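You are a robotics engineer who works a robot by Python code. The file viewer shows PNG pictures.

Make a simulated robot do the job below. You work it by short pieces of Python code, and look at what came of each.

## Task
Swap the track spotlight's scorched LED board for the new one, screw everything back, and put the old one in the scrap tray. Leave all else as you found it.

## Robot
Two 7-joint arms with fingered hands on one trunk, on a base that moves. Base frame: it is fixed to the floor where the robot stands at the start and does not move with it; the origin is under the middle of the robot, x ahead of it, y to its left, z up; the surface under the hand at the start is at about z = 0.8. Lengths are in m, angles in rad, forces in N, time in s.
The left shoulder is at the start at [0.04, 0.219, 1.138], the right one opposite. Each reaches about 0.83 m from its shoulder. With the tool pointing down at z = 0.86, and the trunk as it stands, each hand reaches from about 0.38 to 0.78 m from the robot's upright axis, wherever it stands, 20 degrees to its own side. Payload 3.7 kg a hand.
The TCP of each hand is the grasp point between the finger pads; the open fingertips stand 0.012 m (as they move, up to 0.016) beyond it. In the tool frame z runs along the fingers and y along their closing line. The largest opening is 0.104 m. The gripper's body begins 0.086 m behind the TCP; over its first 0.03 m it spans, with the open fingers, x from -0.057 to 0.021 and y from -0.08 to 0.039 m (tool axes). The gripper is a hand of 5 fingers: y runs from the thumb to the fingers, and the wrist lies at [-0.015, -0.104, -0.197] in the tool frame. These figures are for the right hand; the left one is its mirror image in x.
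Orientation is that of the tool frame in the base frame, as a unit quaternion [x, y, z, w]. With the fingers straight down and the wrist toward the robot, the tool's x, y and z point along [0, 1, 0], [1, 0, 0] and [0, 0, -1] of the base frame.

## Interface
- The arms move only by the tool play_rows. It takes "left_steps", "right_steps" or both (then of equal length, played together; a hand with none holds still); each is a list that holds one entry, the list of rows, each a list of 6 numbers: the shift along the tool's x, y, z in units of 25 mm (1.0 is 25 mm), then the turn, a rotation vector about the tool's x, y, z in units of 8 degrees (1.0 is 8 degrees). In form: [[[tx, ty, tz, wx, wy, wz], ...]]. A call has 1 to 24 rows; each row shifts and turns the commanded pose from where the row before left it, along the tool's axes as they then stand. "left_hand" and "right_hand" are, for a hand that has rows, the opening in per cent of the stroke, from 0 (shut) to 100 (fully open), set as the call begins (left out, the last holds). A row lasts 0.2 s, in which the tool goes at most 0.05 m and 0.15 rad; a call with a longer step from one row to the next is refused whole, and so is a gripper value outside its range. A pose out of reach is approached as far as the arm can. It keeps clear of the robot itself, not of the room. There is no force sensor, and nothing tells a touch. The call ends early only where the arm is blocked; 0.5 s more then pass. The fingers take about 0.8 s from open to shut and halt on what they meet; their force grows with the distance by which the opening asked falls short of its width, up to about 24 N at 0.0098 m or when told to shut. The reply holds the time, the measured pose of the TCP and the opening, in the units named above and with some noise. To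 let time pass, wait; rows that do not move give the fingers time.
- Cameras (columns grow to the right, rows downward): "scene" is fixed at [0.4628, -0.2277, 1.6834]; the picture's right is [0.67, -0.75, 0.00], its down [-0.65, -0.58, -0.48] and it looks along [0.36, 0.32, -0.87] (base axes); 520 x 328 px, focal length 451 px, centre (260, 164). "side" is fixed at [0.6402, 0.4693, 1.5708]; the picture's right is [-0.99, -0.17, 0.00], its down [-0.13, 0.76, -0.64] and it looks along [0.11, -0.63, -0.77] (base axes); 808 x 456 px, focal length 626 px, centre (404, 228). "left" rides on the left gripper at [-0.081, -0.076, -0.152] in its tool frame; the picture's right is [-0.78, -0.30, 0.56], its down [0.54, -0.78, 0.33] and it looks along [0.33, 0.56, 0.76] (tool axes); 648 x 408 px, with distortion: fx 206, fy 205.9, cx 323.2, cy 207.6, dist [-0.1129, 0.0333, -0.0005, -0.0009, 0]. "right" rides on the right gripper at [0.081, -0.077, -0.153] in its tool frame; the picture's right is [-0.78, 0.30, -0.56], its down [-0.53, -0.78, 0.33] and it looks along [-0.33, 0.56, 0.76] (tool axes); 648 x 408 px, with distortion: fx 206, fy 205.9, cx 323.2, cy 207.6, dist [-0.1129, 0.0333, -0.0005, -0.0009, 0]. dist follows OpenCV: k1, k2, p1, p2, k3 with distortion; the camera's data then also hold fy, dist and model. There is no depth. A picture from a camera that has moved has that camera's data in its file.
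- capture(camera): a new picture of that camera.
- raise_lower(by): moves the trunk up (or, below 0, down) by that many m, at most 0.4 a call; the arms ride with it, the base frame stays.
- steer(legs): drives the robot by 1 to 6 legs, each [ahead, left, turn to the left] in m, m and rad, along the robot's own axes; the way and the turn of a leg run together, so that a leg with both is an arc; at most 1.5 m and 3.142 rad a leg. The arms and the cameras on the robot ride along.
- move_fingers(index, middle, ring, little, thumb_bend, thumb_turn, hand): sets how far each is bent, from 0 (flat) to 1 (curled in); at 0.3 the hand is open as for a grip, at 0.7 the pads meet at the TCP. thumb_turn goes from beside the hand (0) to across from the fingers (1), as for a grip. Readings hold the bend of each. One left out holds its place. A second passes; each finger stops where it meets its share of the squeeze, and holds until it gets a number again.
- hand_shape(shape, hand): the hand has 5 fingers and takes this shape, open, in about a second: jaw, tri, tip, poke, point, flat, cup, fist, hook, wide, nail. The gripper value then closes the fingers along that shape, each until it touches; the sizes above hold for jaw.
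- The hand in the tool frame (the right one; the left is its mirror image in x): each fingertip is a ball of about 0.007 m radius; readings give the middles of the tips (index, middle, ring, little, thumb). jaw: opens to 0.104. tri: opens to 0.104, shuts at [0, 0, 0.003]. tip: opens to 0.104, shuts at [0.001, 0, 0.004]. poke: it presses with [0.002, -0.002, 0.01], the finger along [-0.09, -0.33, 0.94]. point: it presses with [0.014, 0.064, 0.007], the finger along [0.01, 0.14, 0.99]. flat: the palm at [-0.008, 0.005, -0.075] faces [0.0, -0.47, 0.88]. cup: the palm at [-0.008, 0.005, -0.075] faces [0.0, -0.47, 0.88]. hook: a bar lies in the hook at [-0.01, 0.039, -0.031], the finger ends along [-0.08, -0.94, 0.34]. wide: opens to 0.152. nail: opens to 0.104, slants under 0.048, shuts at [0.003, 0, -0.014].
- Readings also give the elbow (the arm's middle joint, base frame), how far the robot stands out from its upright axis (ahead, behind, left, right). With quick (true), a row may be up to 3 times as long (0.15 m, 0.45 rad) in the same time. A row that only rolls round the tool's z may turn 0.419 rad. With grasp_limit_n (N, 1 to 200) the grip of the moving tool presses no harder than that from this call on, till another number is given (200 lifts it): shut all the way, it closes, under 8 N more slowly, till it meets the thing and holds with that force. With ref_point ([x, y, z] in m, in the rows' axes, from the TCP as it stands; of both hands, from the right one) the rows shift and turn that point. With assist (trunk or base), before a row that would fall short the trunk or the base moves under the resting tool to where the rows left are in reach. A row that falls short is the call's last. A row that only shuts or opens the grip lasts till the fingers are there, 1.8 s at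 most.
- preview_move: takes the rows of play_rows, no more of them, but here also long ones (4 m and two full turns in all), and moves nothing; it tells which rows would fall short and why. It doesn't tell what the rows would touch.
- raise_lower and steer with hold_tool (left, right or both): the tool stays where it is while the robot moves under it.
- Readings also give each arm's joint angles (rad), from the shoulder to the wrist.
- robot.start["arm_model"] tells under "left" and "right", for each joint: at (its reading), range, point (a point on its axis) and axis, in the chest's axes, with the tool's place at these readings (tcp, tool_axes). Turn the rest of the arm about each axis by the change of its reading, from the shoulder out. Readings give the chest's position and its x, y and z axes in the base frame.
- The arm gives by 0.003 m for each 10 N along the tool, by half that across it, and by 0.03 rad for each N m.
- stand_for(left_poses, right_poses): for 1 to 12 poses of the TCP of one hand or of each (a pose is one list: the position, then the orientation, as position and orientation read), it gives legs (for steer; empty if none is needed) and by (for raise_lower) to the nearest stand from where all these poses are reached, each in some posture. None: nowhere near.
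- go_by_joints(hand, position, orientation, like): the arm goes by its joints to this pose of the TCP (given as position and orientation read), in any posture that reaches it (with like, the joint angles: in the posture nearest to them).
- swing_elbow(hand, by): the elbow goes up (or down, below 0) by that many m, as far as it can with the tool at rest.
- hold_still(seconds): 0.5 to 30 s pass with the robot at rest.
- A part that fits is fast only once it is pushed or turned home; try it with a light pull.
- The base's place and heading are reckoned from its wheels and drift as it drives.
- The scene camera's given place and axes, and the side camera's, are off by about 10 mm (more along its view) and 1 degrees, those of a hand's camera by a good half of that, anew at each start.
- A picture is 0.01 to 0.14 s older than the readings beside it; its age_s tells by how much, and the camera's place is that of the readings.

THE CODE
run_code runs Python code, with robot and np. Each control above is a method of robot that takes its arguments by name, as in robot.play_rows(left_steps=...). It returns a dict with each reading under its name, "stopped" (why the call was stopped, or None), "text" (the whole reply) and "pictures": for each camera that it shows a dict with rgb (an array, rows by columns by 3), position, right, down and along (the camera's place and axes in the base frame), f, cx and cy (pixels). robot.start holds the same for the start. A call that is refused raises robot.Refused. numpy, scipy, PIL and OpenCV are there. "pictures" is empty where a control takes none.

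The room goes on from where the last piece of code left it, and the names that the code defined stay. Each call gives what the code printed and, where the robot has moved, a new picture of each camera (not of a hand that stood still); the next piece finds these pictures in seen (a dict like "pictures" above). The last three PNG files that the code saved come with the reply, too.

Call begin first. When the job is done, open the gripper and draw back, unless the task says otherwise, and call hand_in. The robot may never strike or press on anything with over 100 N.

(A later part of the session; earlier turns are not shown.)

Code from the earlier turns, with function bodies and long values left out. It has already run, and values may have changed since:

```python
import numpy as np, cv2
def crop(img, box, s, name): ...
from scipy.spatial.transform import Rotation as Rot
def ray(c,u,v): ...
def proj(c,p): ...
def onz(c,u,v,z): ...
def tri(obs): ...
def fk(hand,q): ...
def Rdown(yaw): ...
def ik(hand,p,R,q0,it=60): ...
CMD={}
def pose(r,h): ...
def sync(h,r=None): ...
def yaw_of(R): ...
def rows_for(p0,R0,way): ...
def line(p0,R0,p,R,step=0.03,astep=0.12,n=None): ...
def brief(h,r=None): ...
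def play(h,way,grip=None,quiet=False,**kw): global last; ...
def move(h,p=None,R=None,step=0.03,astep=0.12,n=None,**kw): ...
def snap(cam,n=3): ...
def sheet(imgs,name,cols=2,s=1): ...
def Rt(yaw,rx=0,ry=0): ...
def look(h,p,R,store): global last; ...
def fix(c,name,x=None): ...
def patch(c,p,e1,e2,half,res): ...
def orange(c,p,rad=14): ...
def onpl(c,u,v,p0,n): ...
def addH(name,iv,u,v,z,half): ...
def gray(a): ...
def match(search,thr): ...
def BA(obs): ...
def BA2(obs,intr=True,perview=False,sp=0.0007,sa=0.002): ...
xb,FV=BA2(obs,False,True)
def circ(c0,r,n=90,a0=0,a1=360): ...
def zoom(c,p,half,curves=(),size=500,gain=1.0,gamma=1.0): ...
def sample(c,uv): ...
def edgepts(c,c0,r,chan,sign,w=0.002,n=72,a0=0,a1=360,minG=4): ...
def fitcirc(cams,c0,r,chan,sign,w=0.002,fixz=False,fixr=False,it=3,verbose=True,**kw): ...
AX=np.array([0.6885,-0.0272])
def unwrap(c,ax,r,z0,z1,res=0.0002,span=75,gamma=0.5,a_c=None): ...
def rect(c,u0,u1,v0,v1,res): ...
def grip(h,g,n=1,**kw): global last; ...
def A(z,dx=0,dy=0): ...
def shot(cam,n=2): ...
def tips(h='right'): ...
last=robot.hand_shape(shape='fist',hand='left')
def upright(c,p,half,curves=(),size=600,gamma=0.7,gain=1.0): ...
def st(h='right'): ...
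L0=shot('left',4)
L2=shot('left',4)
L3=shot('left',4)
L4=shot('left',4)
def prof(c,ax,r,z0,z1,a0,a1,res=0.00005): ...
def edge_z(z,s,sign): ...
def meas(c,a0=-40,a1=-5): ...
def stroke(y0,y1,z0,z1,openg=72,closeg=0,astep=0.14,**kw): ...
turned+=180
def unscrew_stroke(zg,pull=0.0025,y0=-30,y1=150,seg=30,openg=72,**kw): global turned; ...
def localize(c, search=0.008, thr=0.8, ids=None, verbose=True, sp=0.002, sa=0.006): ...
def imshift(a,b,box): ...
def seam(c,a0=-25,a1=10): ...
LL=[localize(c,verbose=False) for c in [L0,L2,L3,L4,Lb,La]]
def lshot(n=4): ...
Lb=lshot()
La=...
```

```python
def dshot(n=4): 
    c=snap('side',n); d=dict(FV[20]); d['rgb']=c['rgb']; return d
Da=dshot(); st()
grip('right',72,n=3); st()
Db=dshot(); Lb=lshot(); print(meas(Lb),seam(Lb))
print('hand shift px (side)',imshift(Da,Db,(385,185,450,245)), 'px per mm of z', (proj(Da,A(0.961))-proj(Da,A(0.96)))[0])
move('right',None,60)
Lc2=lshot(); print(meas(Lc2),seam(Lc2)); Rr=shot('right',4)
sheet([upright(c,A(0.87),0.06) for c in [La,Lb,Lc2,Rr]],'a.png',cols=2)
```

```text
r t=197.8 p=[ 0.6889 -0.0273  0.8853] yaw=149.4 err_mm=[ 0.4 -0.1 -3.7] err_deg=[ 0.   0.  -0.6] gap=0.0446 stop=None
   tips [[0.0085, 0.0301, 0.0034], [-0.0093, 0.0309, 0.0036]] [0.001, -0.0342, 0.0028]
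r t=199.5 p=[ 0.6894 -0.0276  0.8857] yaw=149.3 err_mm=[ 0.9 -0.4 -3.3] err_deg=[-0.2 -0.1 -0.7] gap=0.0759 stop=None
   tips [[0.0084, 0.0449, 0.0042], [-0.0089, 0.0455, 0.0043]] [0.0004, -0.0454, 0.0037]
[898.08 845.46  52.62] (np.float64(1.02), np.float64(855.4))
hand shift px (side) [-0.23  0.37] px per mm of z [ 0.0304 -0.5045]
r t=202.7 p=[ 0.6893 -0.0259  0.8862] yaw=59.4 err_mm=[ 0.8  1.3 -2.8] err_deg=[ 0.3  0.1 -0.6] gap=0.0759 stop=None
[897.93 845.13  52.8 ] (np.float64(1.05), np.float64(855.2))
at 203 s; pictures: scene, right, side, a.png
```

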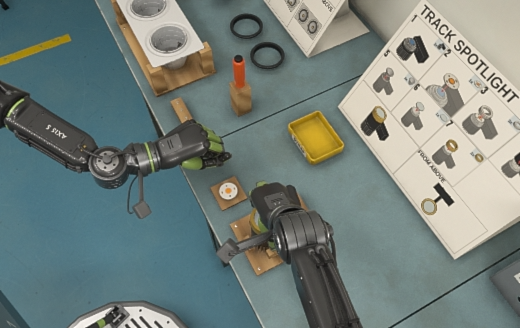

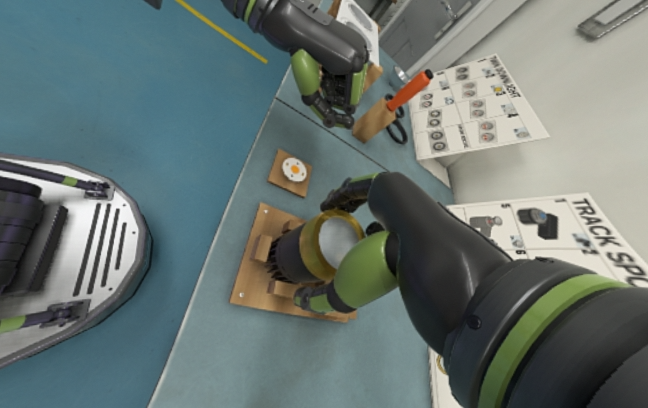

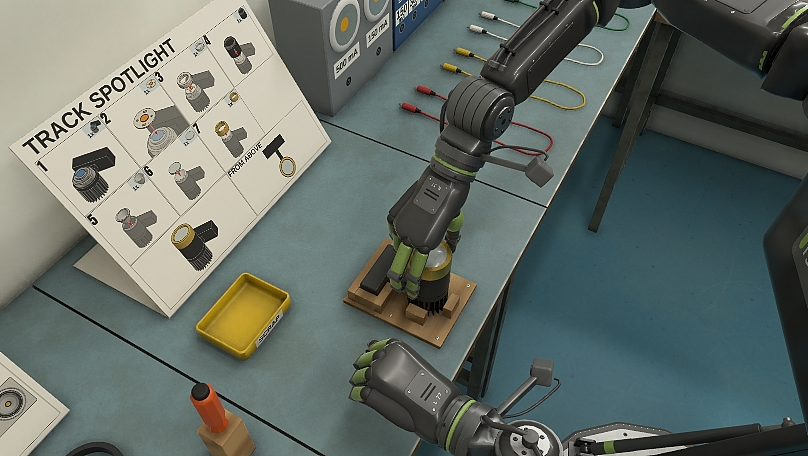

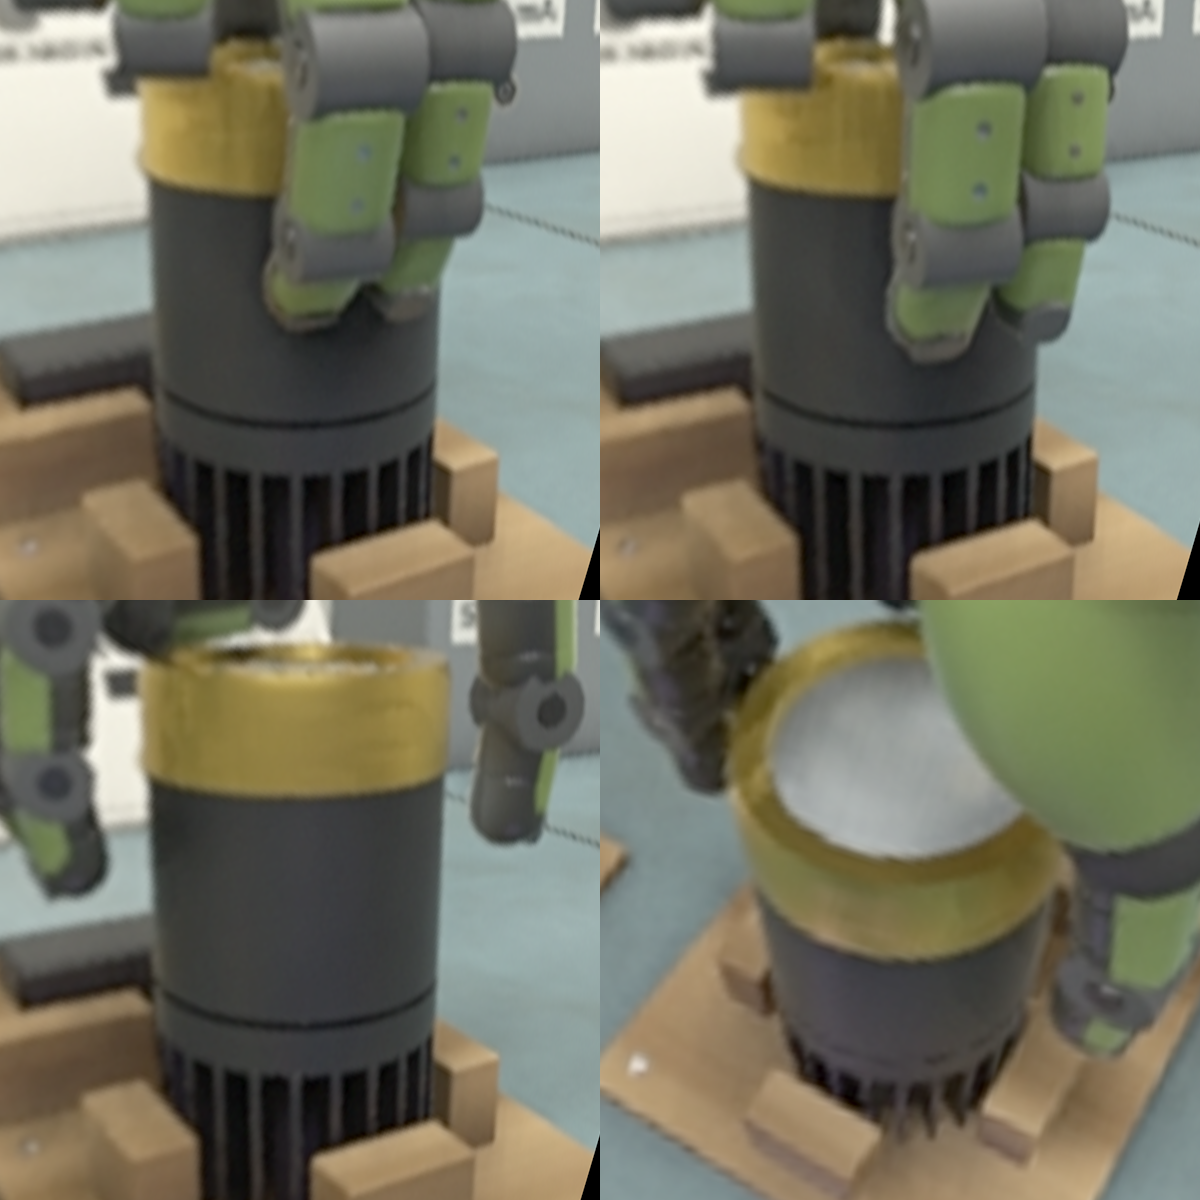

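```python
def camR(c): return np.array([c['right'],c['down'],c['along']]).T
def truepose(h='right',n=3,verbose=False):
    c=shot(h,n); d=localize(c,verbose=verbose); p,R=pose(last,h)
    dR=camR(d)@camR(c).T
    return d['position']+dR@(p-c['position']), dR@R, d
def rep():
    p,R,d=truepose(); pc,Rc_=CMD['right']
    print('cmd',pc,'read',pose(last,'right')[0],'true',p,'rot err',np.degrees(Rot.from_matrix(R@Rc_.T).as_rotvec()).round(2),'chest',last['chest position'][2])
move('right',None,10,quiet=True)
rep()
for dz in [0.001,0.001,0.001,0.002,0.005,-0.001,-0.001,-0.003]:
    move('right',CMD['right'][0]+[0,0,dz],quiet=True); rep()
last=robot.hold_still(seconds=2); rep()
print(last['text'])
```

```text
cmd [ 0.6885 -0.0272  0.889 ] read [ 0.6895 -0.0282  0.8865] true [ 0.6879 -0.0275  0.8869] rot err [ 0.02 -0.1   0.15] chest 1.1701
cmd [ 0.6885 -0.0272  0.89  ] read [ 0.6894 -0.0283  0.8865] true [ 0.6877 -0.0274  0.8869] rot err [ 0.12  0.05 -0.45] chest 1.1701
cmd [ 0.6885 -0.0272  0.891 ] read [ 0.6885 -0.0279  0.888 ] true [ 0.6885 -0.0284  0.8878] rot err [-0.16  0.08 -0.39] chest 1.1701
cmd [ 0.6885 -0.0272  0.892 ] read [ 0.6888 -0.0276  0.8902] true [ 0.689  -0.0271  0.8897] rot err [-0.03  0.15 -0.32] chest 1.1701
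cmd [ 0.6885 -0.0272  0.894 ] read [ 0.69   -0.0289  0.8922] true [ 0.6898 -0.0289  0.8931] rot err [-0.1   0.17 -0.3 ] chest 1.1701
cmd [ 0.6885 -0.0272  0.899 ] read [ 0.6901 -0.0275  0.8969] true [ 0.6903 -0.0275  0.8978] rot err [-0.09  0.09 -0.31] chest 1.1701
cmd [ 0.6885 -0.0272  0.898 ] read [ 0.6897 -0.0291  0.895 ] true [ 0.6892 -0.0285  0.8956] rot err [-0.11  0.21 -0.45] chest 1.1701
cmd [ 0.6885 -0.0272  0.897 ] read [ 0.688  -0.0274  0.8941] true [ 0.6878 -0.0266  0.8951] rot err [-0.03  0.12 -0.4 ] chest 1.1701
cmd [ 0.6885 -0.0272  0.894 ] read [ 0.6886 -0.0286  0.8916] true [ 0.6879 -0.0278  0.8924] rot err [-0.01  0.27 -0.43] chest 1.1701
cmd [ 0.6885 -0.0272  0.894 ] read [ 0.6886 -0.0287  0.8916] true [ 0.6877 -0.0278  0.8921] rot err [-0.03  0.23 -0.45] chest 1.1701
time: 211.7
left_position: [0.7431, 0.1351, 0.8847]
left_orientation: [0.779, 0.497, 0.204, 0.323]
left_finger_gap: 0.0001
left_shape: fist
left_bend: [1.0, 1.0, 1.0, 1.0, 0.85, 0.85]
left_fingertips: [[-0.0051, -0.0047, -0.0574], [0.0108, -0.0066, -0.0578], [0.025, -0.0103, -0.0629], [0.0374, -0.0095, -0.0669], [-0.02, 0.0181, -0.0188]]
left_joint angles: [0.983, 0.709, -1.62, 1.943, -0.592, -0.866, 1.747]
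left_elbow: [0.4685, 0.5128, 1.0289]
right_position: [0.6886, -0.0287, 0.8916]
right_orientation: [0.646, 0.764, -0.001, -0.001]
right_finger_gap: 0.0759
right_shape: tri
right_bend: [0.41, 0.41, 0.95, 0.96, 0.41, 0.99]
right_fingertips: [[0.0084, 0.0449, 0.0042], [-0.0089, 0.0455, 0.0043], [-0.0249, -0.008, -0.0552], [-0.0375, -0.0082, -0.0622], [0.0004, -0.0454, 0.0037]]
right_joint angles: [1.503, 0.785, -1.772, 2.075, 0.764, -1.162, 1.342]
right_elbow: [0.4928, -0.332, 1.1455]
trunk travel left (down, up): [-0.41, 0.061]
robot x, y, heading: [0.2175, 0.0995, -0.003]
stands out: [0.547, 0.338, 0.473, 0.497]
chest position: [0.2182, 0.0981, 1.1701]
chest axes: [[1.0, 0.0009, -0.0022], [-0.0009, 1.0, 0.0001], [0.0022, -0.0001, 1.0]]
at 212 s; pictures: scene, right, side
```

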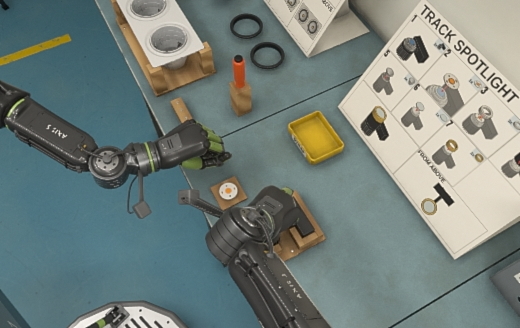

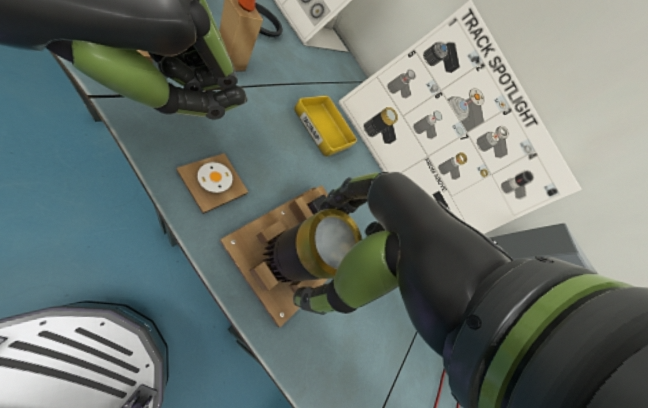

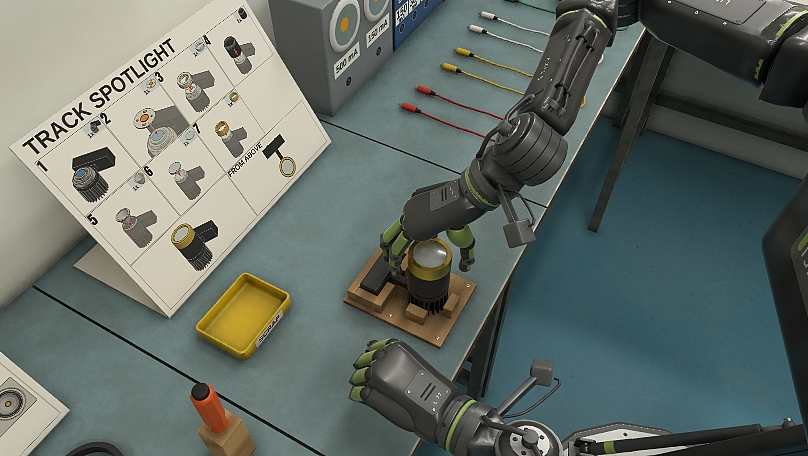

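```python
def resync(h='right',vis=True):
    p,R=pose(last,h)
    if vis:
        p2,R2,_=truepose(h); p=0.35*p+0.65*p2; R=Rot.from_matrix([R,R2]).mean().as_matrix()
    CMD[h]=(p,R); return p
resync()
move('right',A(0.890),10); rep()
grip('right',0,n=3); st()
move('right',A(0.894),step=0.001); st()
Lb=lshot(); print(meas(Lb),seam(Lb))
sheet([upright(c,A(0.87),0.06) for c in [Lb]],'a.png',cols=1)
```

```text
r t=212.3 p=[ 0.6906 -0.0257  0.8894] yaw=10.1 err_mm=[ 2.1  1.5 -0.6] err_deg=[-0.   0.2  0.1] gap=0.0759 stop=None
cmd [ 0.6885 -0.0272  0.89  ] read [ 0.6906 -0.0257  0.8894] true [ 0.69   -0.0254  0.8907] rot err [-0.1   0.04 -0.05] chest 1.1701
r t=215.1 p=[ 0.6907 -0.0259  0.8892] yaw=10.0 err_mm=[ 2.2  1.3 -0.8] err_deg=[-0.1  0.1 -0. ] gap=0.046 stop=None
   tips [[0.0091, 0.0318, 0.0045], [-0.0092, 0.0315, 0.0031]] [0.0012, -0.0331, 0.0027]
r t=216.4 p=[ 0.6881 -0.027   0.8932] yaw=10.0 err_mm=[-0.4  0.2 -0.8] err_deg=[-0.   0.3 -0. ] gap=0.0454 stop=None
r t=216.4 p=[ 0.6881 -0.027   0.8932] yaw=10.0 err_mm=[-0.4  0.2 -0.8] err_deg=[-0.   0.3 -0. ] gap=0.0454 stop=None
   tips [[0.0091, 0.0318, 0.0045], [-0.0092, 0.0315, 0.0031]] [0.0012, -0.033, 0.0033]
[900.36 846.96  53.4 ] (np.float64(1.04), np.float64(857.1))
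at 216 s; pictures: scene, right, side, a.png
```

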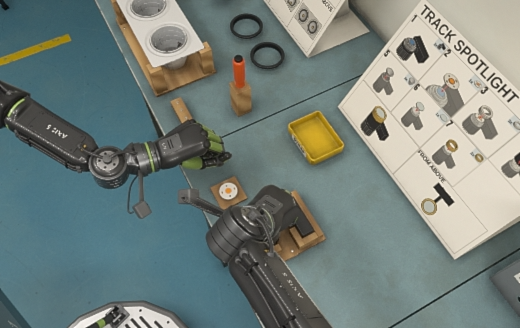

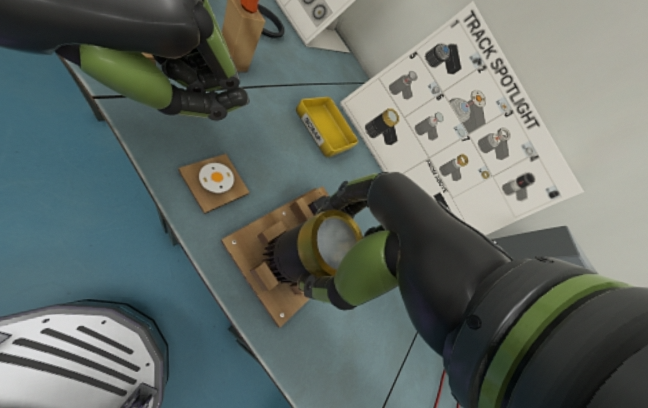

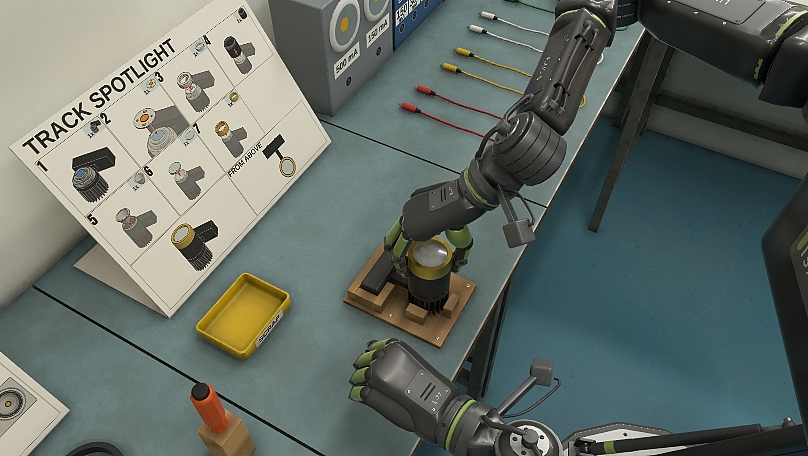

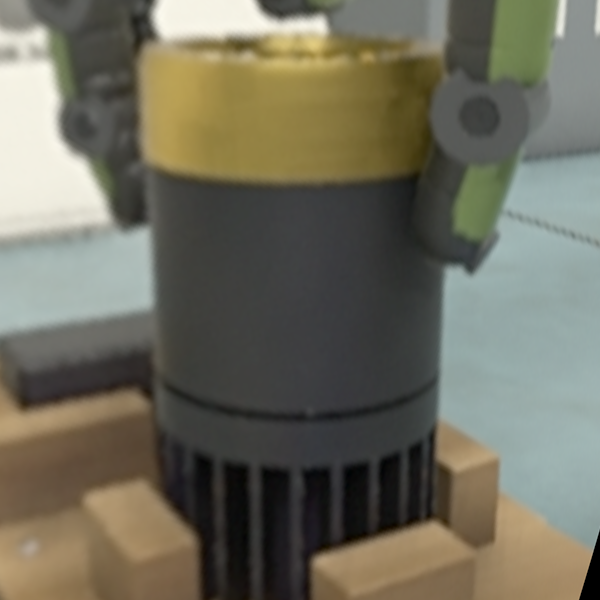

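```python
move('right',A(0.890),step=0.001); st()
move('right',A(0.8905),150,astep=0.14); st()
La=lshot(); print(meas(La),seam(La))
move('right',A(0.895),step=0.0015); st()
Lb=lshot(); print(meas(Lb),seam(Lb))
sheet([upright(c,A(0.87),0.06) for c in [La,Lb]],'a.png',cols=2)
```

```text
r t=217.6 p=[ 0.6899 -0.0268  0.8913] yaw=10.1 err_mm=[1.4 0.4 1.3] err_deg=[0.1 0.1 0.1] gap=0.0454 stop=None
r t=217.6 p=[ 0.6899 -0.0268  0.8913] yaw=10.1 err_mm=[1.4 0.4 1.3] err_deg=[0.1 0.1 0.1] gap=0.0454 stop=None
   tips [[0.0091, 0.0318, 0.0045], [-0.0092, 0.0315, 0.0031]] [0.0012, -0.033, 0.0033]
r t=221.8 p=[ 0.6894 -0.0261  0.8912] yaw=150.0 err_mm=[0.9 1.1 0.7] err_deg=[0.1 0.1 0. ] gap=0.044 stop=None
r t=221.8 p=[ 0.6894 -0.0261  0.8912] yaw=150.0 err_mm=[0.9 1.1 0.7] err_deg=[0.1 0.1 0. ] gap=0.044 stop=None
   tips [[0.0088, 0.0316, 0.0036], [-0.0092, 0.0315, 0.0031]] [0.0012, -0.033, 0.0033]
[898.03 844.63  53.4 ] (np.float64(1.26), np.float64(854.8))
r t=222.7 p=[ 0.6894 -0.0252  0.894 ] yaw=150.0 err_mm=[ 0.9  2.  -1. ] err_deg=[-0.2  0.1  0. ] gap=0.044 stop=None
r t=222.7 p=[ 0.6894 -0.0252  0.894 ] yaw=150.0 err_mm=[ 0.9  2.  -1. ] err_deg=[-0.2  0.1  0. ] gap=0.044 stop=None
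   tips [[0.0088, 0.0316, 0.0036], [-0.0084, 0.032, 0.0039]] [0.0012, -0.033, 0.0033]
[899.44 846.48  52.96] (np.float64(1.15), np.float64(856.6))
at 223 s; pictures: scene, right, side, a.png
```

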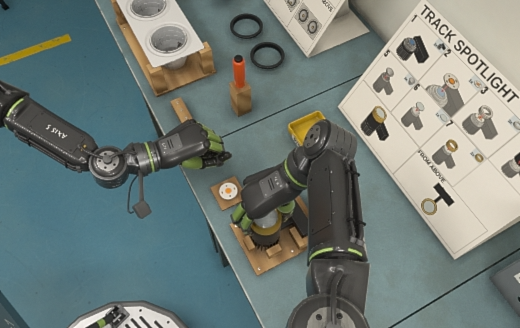

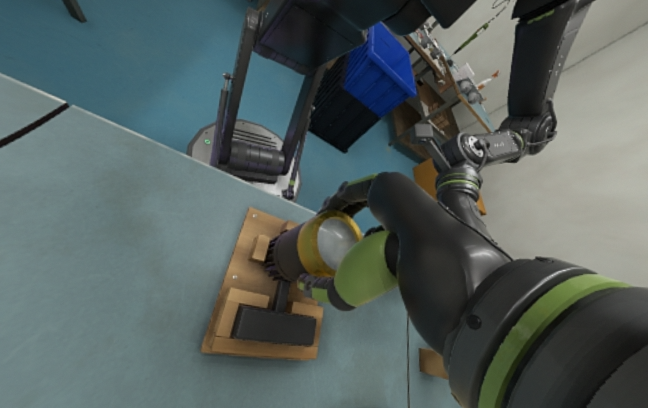

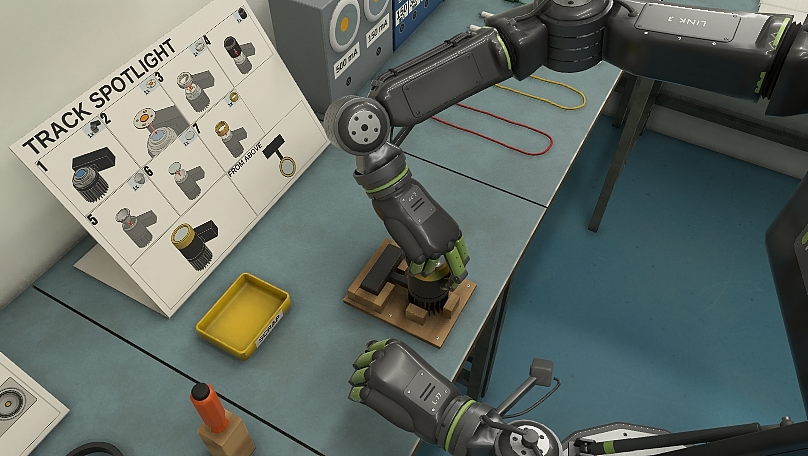

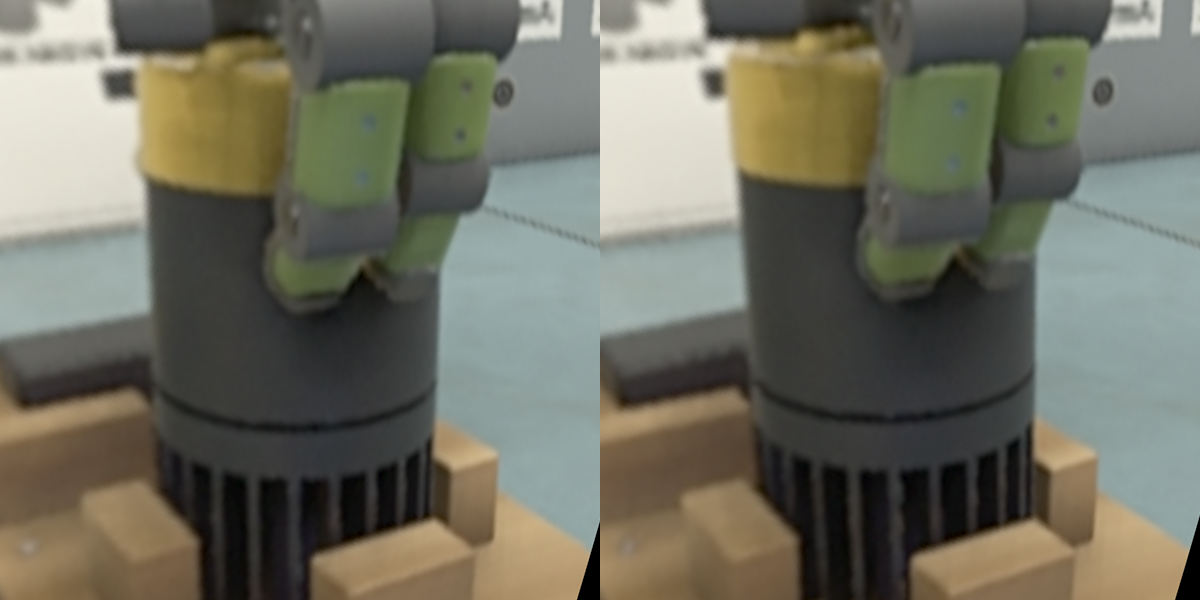

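```python
def wind(y1,z1=None,da=8,**kw):
    p0,R0=CMD['right']; ys=yaw_of(R0); n=max(1,int(np.ceil(abs(y1-ys)/da))); z1=p0[2] if z1 is None else z1
    return play('right',[(A(z),Rdown(y)) for y,z in zip(np.linspace(ys,y1,n+1)[1:],np.linspace(p0[2],z1,n+1)[1:])],quiet=True,**kw)
def zfix(h='right',tol=0.0012):
    p,R=pose(last,h); pc,Rc_=CMD[h]; e=p-pc
    if abs(e[2])>tol: CMD[h]=(pc+[0,0,0.7*e[2]],Rc_); print('zfix',round(e[2]*1000,1))
move('right',A(0.8905),step=0.0015)
ims=[]; clean=140
for k in range(3):
    grip('right',72); wind(60,0.891); zfix(); wind(-30,0.891); grip('right',0,n=3); brief('right')
    wind(150,0.8915); clean+=180; st()
    La=lshot(); print(clean,meas(La),seam(La))
    move('right',A(0.8955),step=0.002)
    Lb=lshot(); m=meas(Lb); print('  pulled',m,seam(Lb)); ims+=[upright(c,A(0.87),0.06,size=450) for c in [La,Lb]]
    if m[2]>55: break
    move('right',A(0.8912),step=0.002,quiet=True)
sheet(ims,'a.png',cols=2)
```

```text
r t=223.6 p=[ 0.6891 -0.0261  0.8917] yaw=150.0 err_mm=[0.6 1.1 1.2] err_deg=[-0.1  0.1  0. ] gap=0.044 stop=None
zfix -2.1
r t=232.9 p=[ 0.6895 -0.0253  0.8909] yaw=-30.0 err_mm=[ 1.   1.9 -0.1] err_deg=[0.  0.2 0. ] gap=0.0457 stop=None
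r t=237.9 p=[ 0.6908 -0.0265  0.8925] yaw=150.1 err_mm=[2.3 0.7 1. ] err_deg=[ 0.5 -0.2  0.1] gap=0.0443 stop=None
   tips [[0.0105, 0.0306, 0.0043], [-0.008, 0.0317, 0.0049]] [-0.0017, -0.0325, 0.0031]
320 [898.59 844.91  53.68] (np.float64(1.1), np.float64(855.1))
r t=238.9 p=[ 0.6894 -0.0251  0.8931] yaw=150.1 err_mm=[ 0.9  2.1 -2.4] err_deg=[ 0.1 -0.2  0.1] gap=0.0439 stop=None
  pulled [898.45 844.91  53.54] (np.float64(1.08), np.float64(855.1))
r t=248.5 p=[ 0.6897 -0.0255  0.8914] yaw=-29.9 err_mm=[1.2 1.7 0.4] err_deg=[ 0.  -0.3  0.1] gap=0.0451 stop=None
r t=253.8 p=[ 0.6888 -0.028   0.8916] yaw=150.3 err_mm=[ 0.3 -0.8  0.1] err_deg=[ 0.3 -0.1  0.3] gap=0.0441 stop=None
   tips [[0.0095, 0.0304, 0.0041], [-0.0091, 0.0305, 0.0039]] [0.0001, -0.034, 0.0032]
500 [898.99 844.95  54.04] (np.float64(1.13), np.float64(855.1))
r t=254.8 p=[ 0.6896 -0.0247  0.8933] yaw=150.1 err_mm=[ 1.1  2.5 -2.2] err_deg=[0.3 0.  0.1] gap=0.0436 stop=None
  pulled [899.71 846.06  53.65] (np.float64(1.26), np.float64(856.3))
r t=265.1 p=[ 0.6892 -0.0256  0.8898] yaw=-29.6 err_mm=[ 0.7  1.6 -1.2] err_deg=[ 0.2 -0.3  0.4] gap=0.0464 stop=None
r t=270.1 p=[ 0.6903 -0.027   0.8901] yaw=150.4 err_mm=[ 1.8  0.2 -1.4] err_deg=[-0.2 -0.1  0.4] gap=0.0455 stop=None
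   tips [[0.0085, 0.0307, 0.0043], [-0.0084, 0.0323, 0.0037]] [0.0, -0.0325, 0.0031]
680 [898.8  844.61  54.19] (np.float64(1.17), np.float64(854.8))
r t=271.0 p=[ 0.689  -0.0268  0.8935] yaw=150.2 err_mm=[ 0.5  0.4 -2. ] err_deg=[-0.2 -0.1  0.2] gap=0.0455 stop=None
  pulled [900.7  844.65  56.06] (np.float64(1.91), np.float64(855.1))
at 271 s; pictures: scene, side, a.png
```

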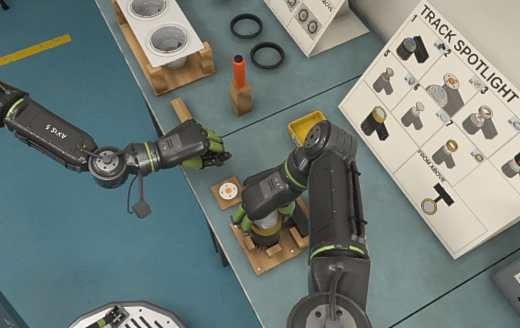

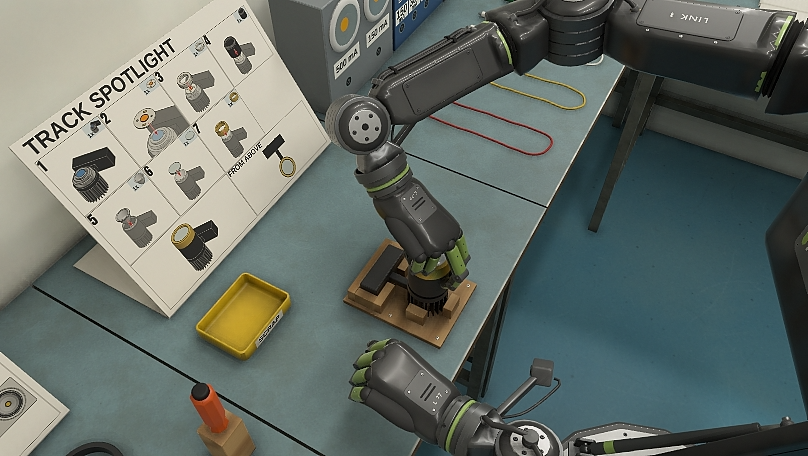

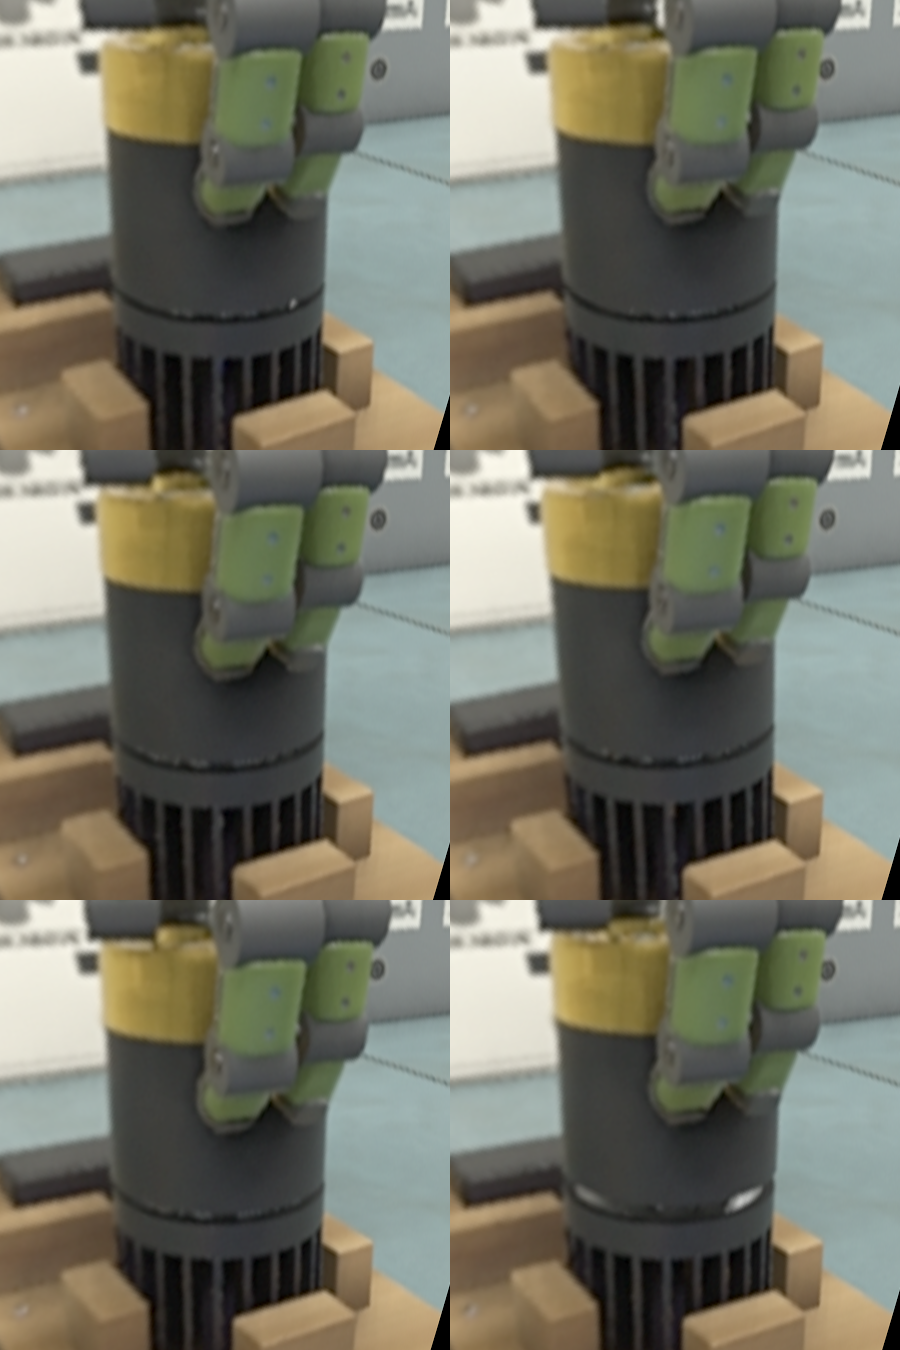

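```python
ims=[]
for z in [0.900,0.908,0.922]:
    move('right',A(z),step=0.002)
    Lb=lshot(); ims.append(upright(Lb,A(0.875),0.06))
    zf=meas(Lb)[1]; print(zf)
    if zf>847.5: break
sheet(ims,'a.png',cols=3)
```

```text
r t=272.6 p=[ 0.6897 -0.0262  0.8977] yaw=150.2 err_mm=[ 1.2  1.  -2.3] err_deg=[-0.3 -0.2  0.2] gap=0.0451 stop=None
844.7
r t=273.8 p=[ 0.6891 -0.0258  0.9067] yaw=150.2 err_mm=[ 0.6  1.4 -1.3] err_deg=[-0.  -0.4  0.2] gap=0.0451 stop=None
844.81
r t=275.9 p=[ 0.6896 -0.0258  0.9216] yaw=150.2 err_mm=[ 1.1  1.4 -0.4] err_deg=[-0.  -0.4  0.2] gap=0.0451 stop=None
844.74
at 276 s; pictures: scene, right, side, a.png
```

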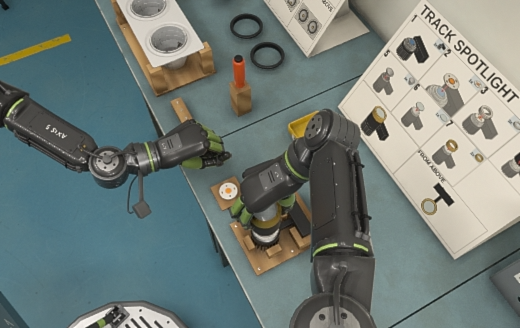

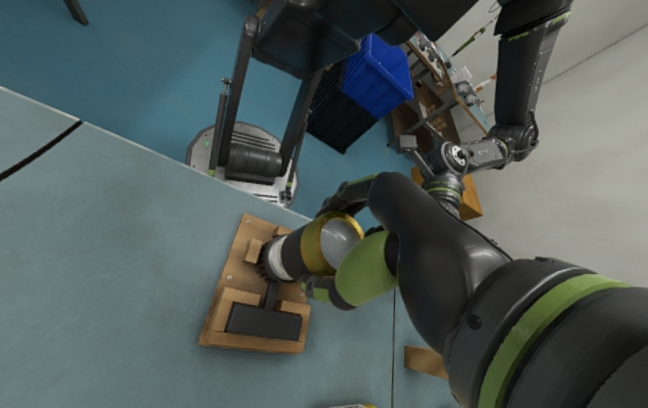

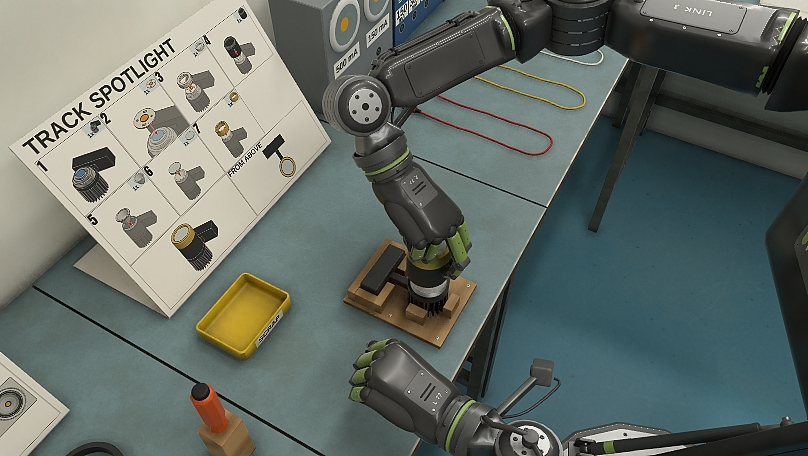

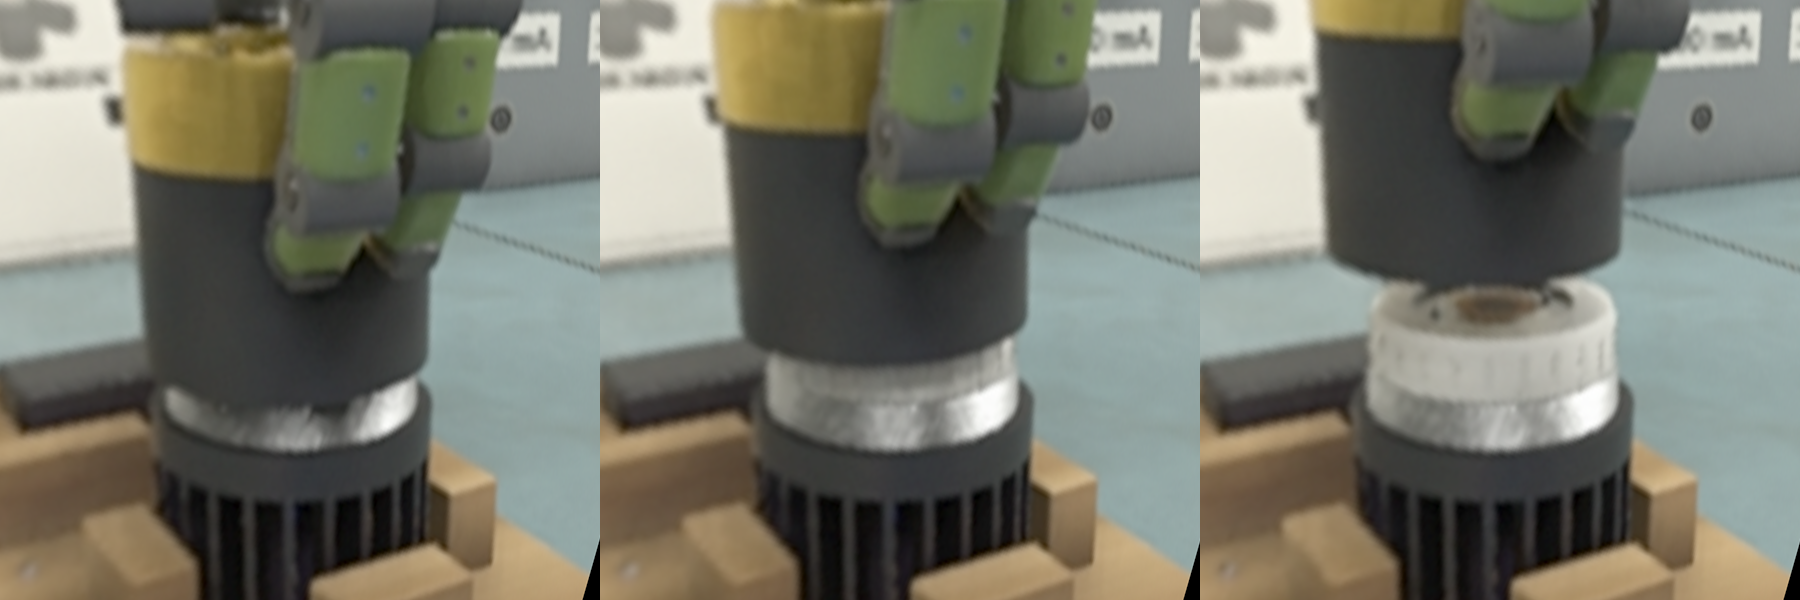

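```python
move('right',A(0.96),step=0.01)
wind(30); brief('right')
Lb=lshot()
PB=np.array([0.755,-0.225])
move('right',[*PB,0.95],step=0.02)
move('right',[*PB,0.86],step=0.015)
move('right',[*PB,0.840],step=0.005); st()
Da=dshot(); Ra=localize(shot('right',3)); Lc2=lshot()
p,R=pose(last,'right')
sheet([upright(Lb,A(0.94),0.07),upright(Da,[*PB,0.83],0.07,[circ([*PB,0.801],0.028,40),circ([*PB,0.807],0.028,40)]),upright(Ra,[*PB,0.83],0.07,[circ([*PB,0.801],0.028,40),circ([*PB,0.807],0.028,40)]),upright(Lc2,A(0.865),0.045)],'a.png',cols=2)
```

```text
r t=277.2 p=[ 0.6876 -0.0261  0.959 ] yaw=150.2 err_mm=[-0.9  1.1 -1. ] err_deg=[-0.  -0.4  0.2] gap=0.0443 stop=None
r t=280.6 p=[ 0.6885 -0.0257  0.9592] yaw=30.4 err_mm=[ 0.   1.5 -0.8] err_deg=[ 0.1 -0.5  0.4] gap=0.0442 stop=None
r t=283.3 p=[ 0.7545 -0.2255  0.9494] yaw=30.4 err_mm=[-0.5 -0.5 -0.6] err_deg=[ 0.2 -0.1  0.4] gap=0.0442 stop=None
r t=284.9 p=[ 0.7567 -0.2263  0.8586] yaw=30.3 err_mm=[ 1.7 -1.3 -1.4] err_deg=[ 0.  -0.2  0.3] gap=0.0443 stop=None
r t=286.5 p=[ 0.7552 -0.2246  0.8389] yaw=30.3 err_mm=[ 0.2  0.4 -1.1] err_deg=[ 0.  -0.2  0.3] gap=0.0442 stop=None
r t=286.5 p=[ 0.7552 -0.2246  0.8389] yaw=30.3 err_mm=[ 0.2  0.4 -1.1] err_deg=[ 0.  -0.2  0.3] gap=0.0442 stop=None
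   tips [[0.0085, 0.0307, 0.0043], [-0.0081, 0.0326, 0.0043]] [-0.0001, -0.0321, 0.0031]
['sh1', 'sh2', 'sh3', 'sh4', 'sh5', 'sh6'] shift mm [-0.3 -0.4  0.4] rot [ 0.34 -0.11 -0.06] res 0.03
at 286 s; pictures: scene, right, side, a.png
```

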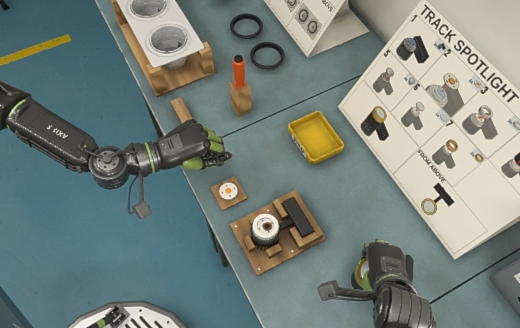

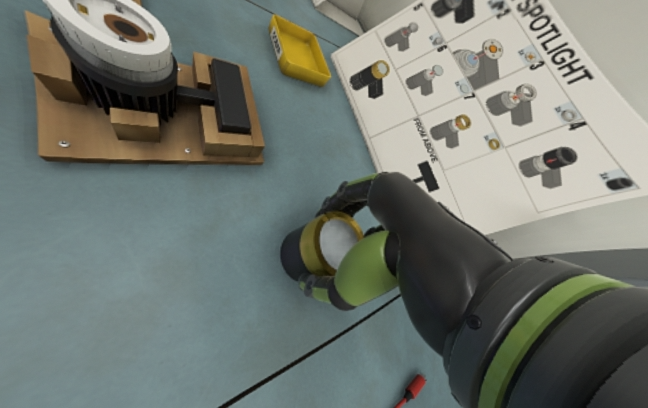

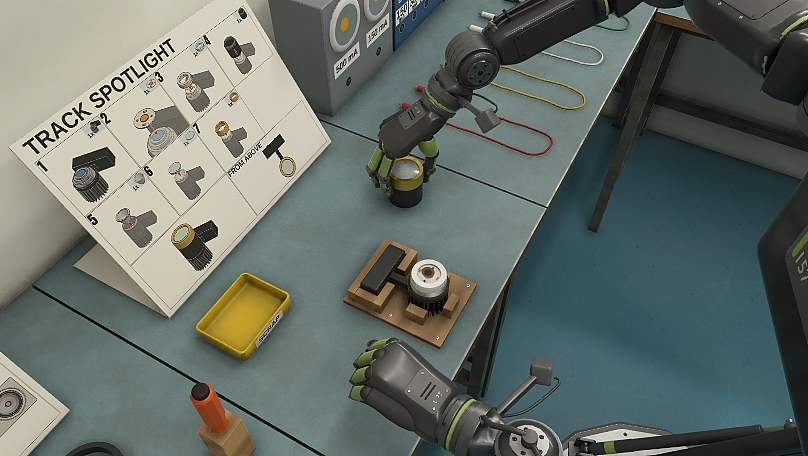

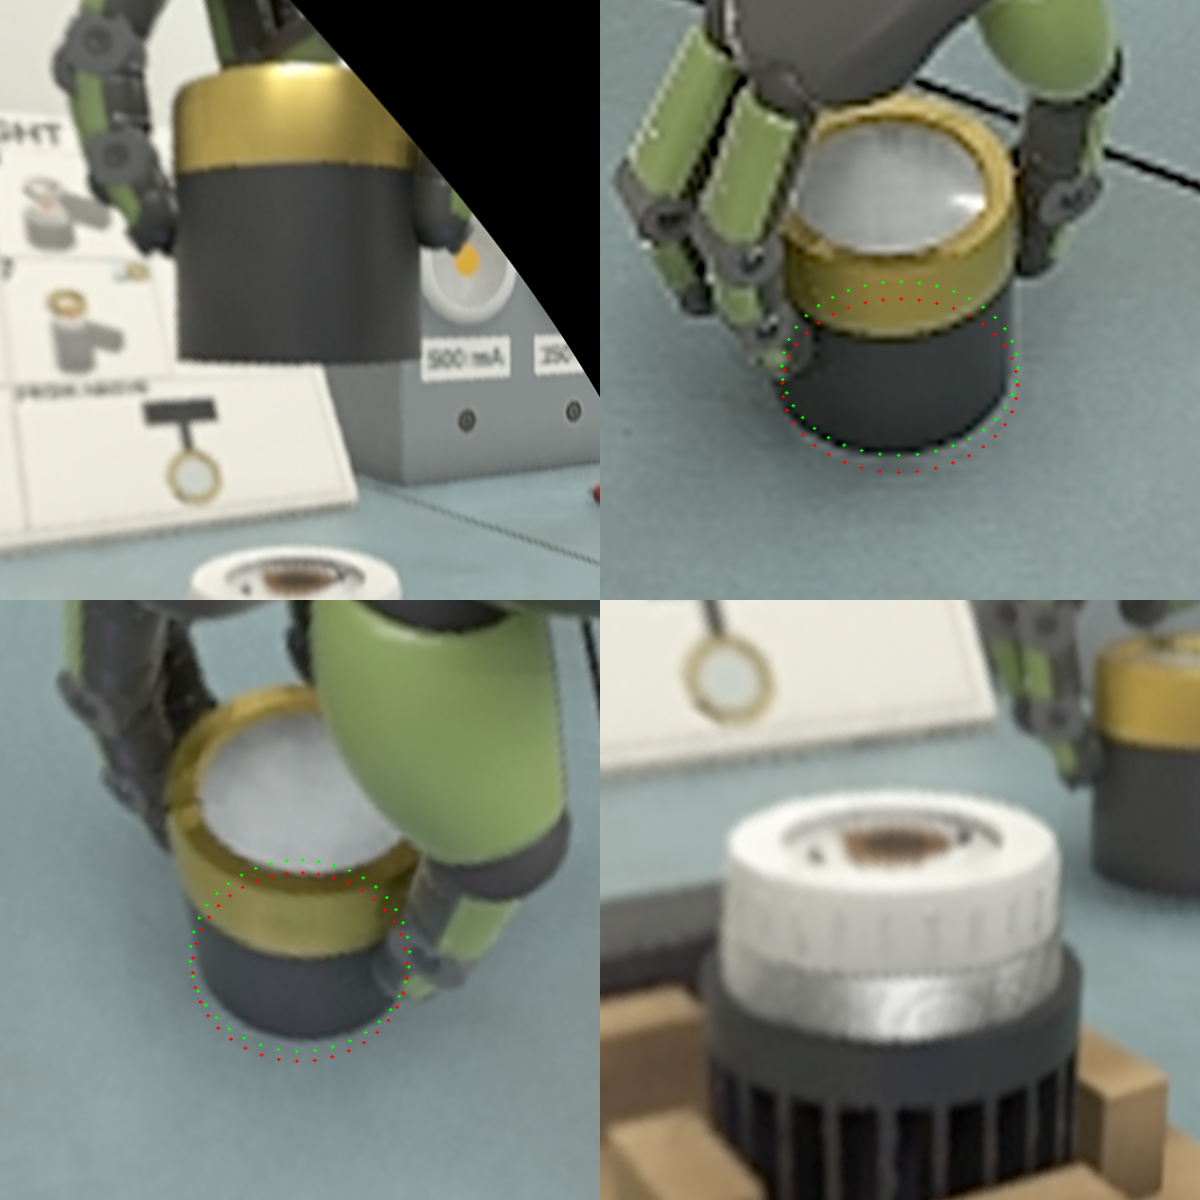

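```python
for z in [0.836,0.833]: move('right',[*PB,z],step=0.0015)
grip('right',80,n=2); st()
move('right',[*PB,0.93],step=0.015)
V=[]
move('right',[0.73,-0.10,0.93],20); V.append(localize(shot('right',4)))
move('right',[0.72,-0.03,0.94],-20); V.append(localize(shot('right',4)))
move('right',[0.70,0.01,0.94],70); V.append(localize(shot('right',4)))
move('right',[0.74,-0.12,0.96],20); 
V+= [lshot(),dshot()]
sc=snap('scene',4); d=dict(FV[19]); d['rgb']=sc['rgb']; V.append(d)
sheet([upright(c,A(0.868),0.04,gamma=1.3) for c in V],'a.png',cols=3)
```

```text
r t=287.5 p=[ 0.7558 -0.225   0.8349] yaw=30.3 err_mm=[ 0.8  0.  -1.1] err_deg=[ 0.1 -0.3  0.3] gap=0.0438 stop=None
r t=288.2 p=[ 0.7561 -0.2247  0.8344] yaw=30.3 err_mm=[1.1 0.3 1.4] err_deg=[ 0.1 -0.3  0.3] gap=0.0438 stop=None
r t=289.6 p=[ 0.7563 -0.2243  0.8338] yaw=30.3 err_mm=[1.3 0.7 0.8] err_deg=[ 0.3 -0.2  0.3] gap=0.0839 stop=None
   tips [[0.0088, 0.0488, 0.004], [-0.0095, 0.0489, 0.0038]] [-0.0001, -0.0503, 0.003]
r t=291.5 p=[ 0.7557 -0.2248  0.9298] yaw=30.3 err_mm=[ 0.7  0.2 -0.2] err_deg=[ 0.3 -0.2  0.3] gap=0.0838 stop=None
r t=293.0 p=[ 0.7285 -0.0976  0.9288] yaw=20.1 err_mm=[-1.5  2.4 -1.2] err_deg=[-0.  -0.3  0.1] gap=0.0838 stop=None
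['s2', 'ring2', 'sh0', 'sh1', 'sh2', 'sh3', 'sh4', 'sh6', 'sh8'] shift mm [ 0.  -1.   1.5] rot [ 0.04 -0.05 -0.12] res 0.05
r t=294.7 p=[ 0.721  -0.0292  0.9408] yaw=-20.0 err_mm=[1.  0.8 0.8] err_deg=[ 0.1 -0.3  0. ] gap=0.0838 stop=None
['s1', 's2', 's3', 'jr', 'sh1', 'sh2', 'sh3', 'sh4', 'sh5', 'sh6', 'sh7'] shift mm [-1.1  1.1 -1. ] rot [0.06 0.03 0.05] res 0.12
r t=297.9 p=[0.7002 0.0117 0.9401] yaw=70.7 err_mm=[0.2 1.7 0.1] err_deg=[-0.  -0.1  0.7] gap=0.0838 stop=None
['s2'] shift mm [ 0.1 -0.1  0. ] rot [-0.01  0.01 -0.01] res 0.0
r t=300.0 p=[ 0.7418 -0.1197  0.9588] yaw=20.4 err_mm=[ 1.8  0.3 -1.2] err_deg=[ 0.5 -0.3  0.4] gap=0.0838 stop=None
at 300 s; pictures: scene, right, side, a.png
```

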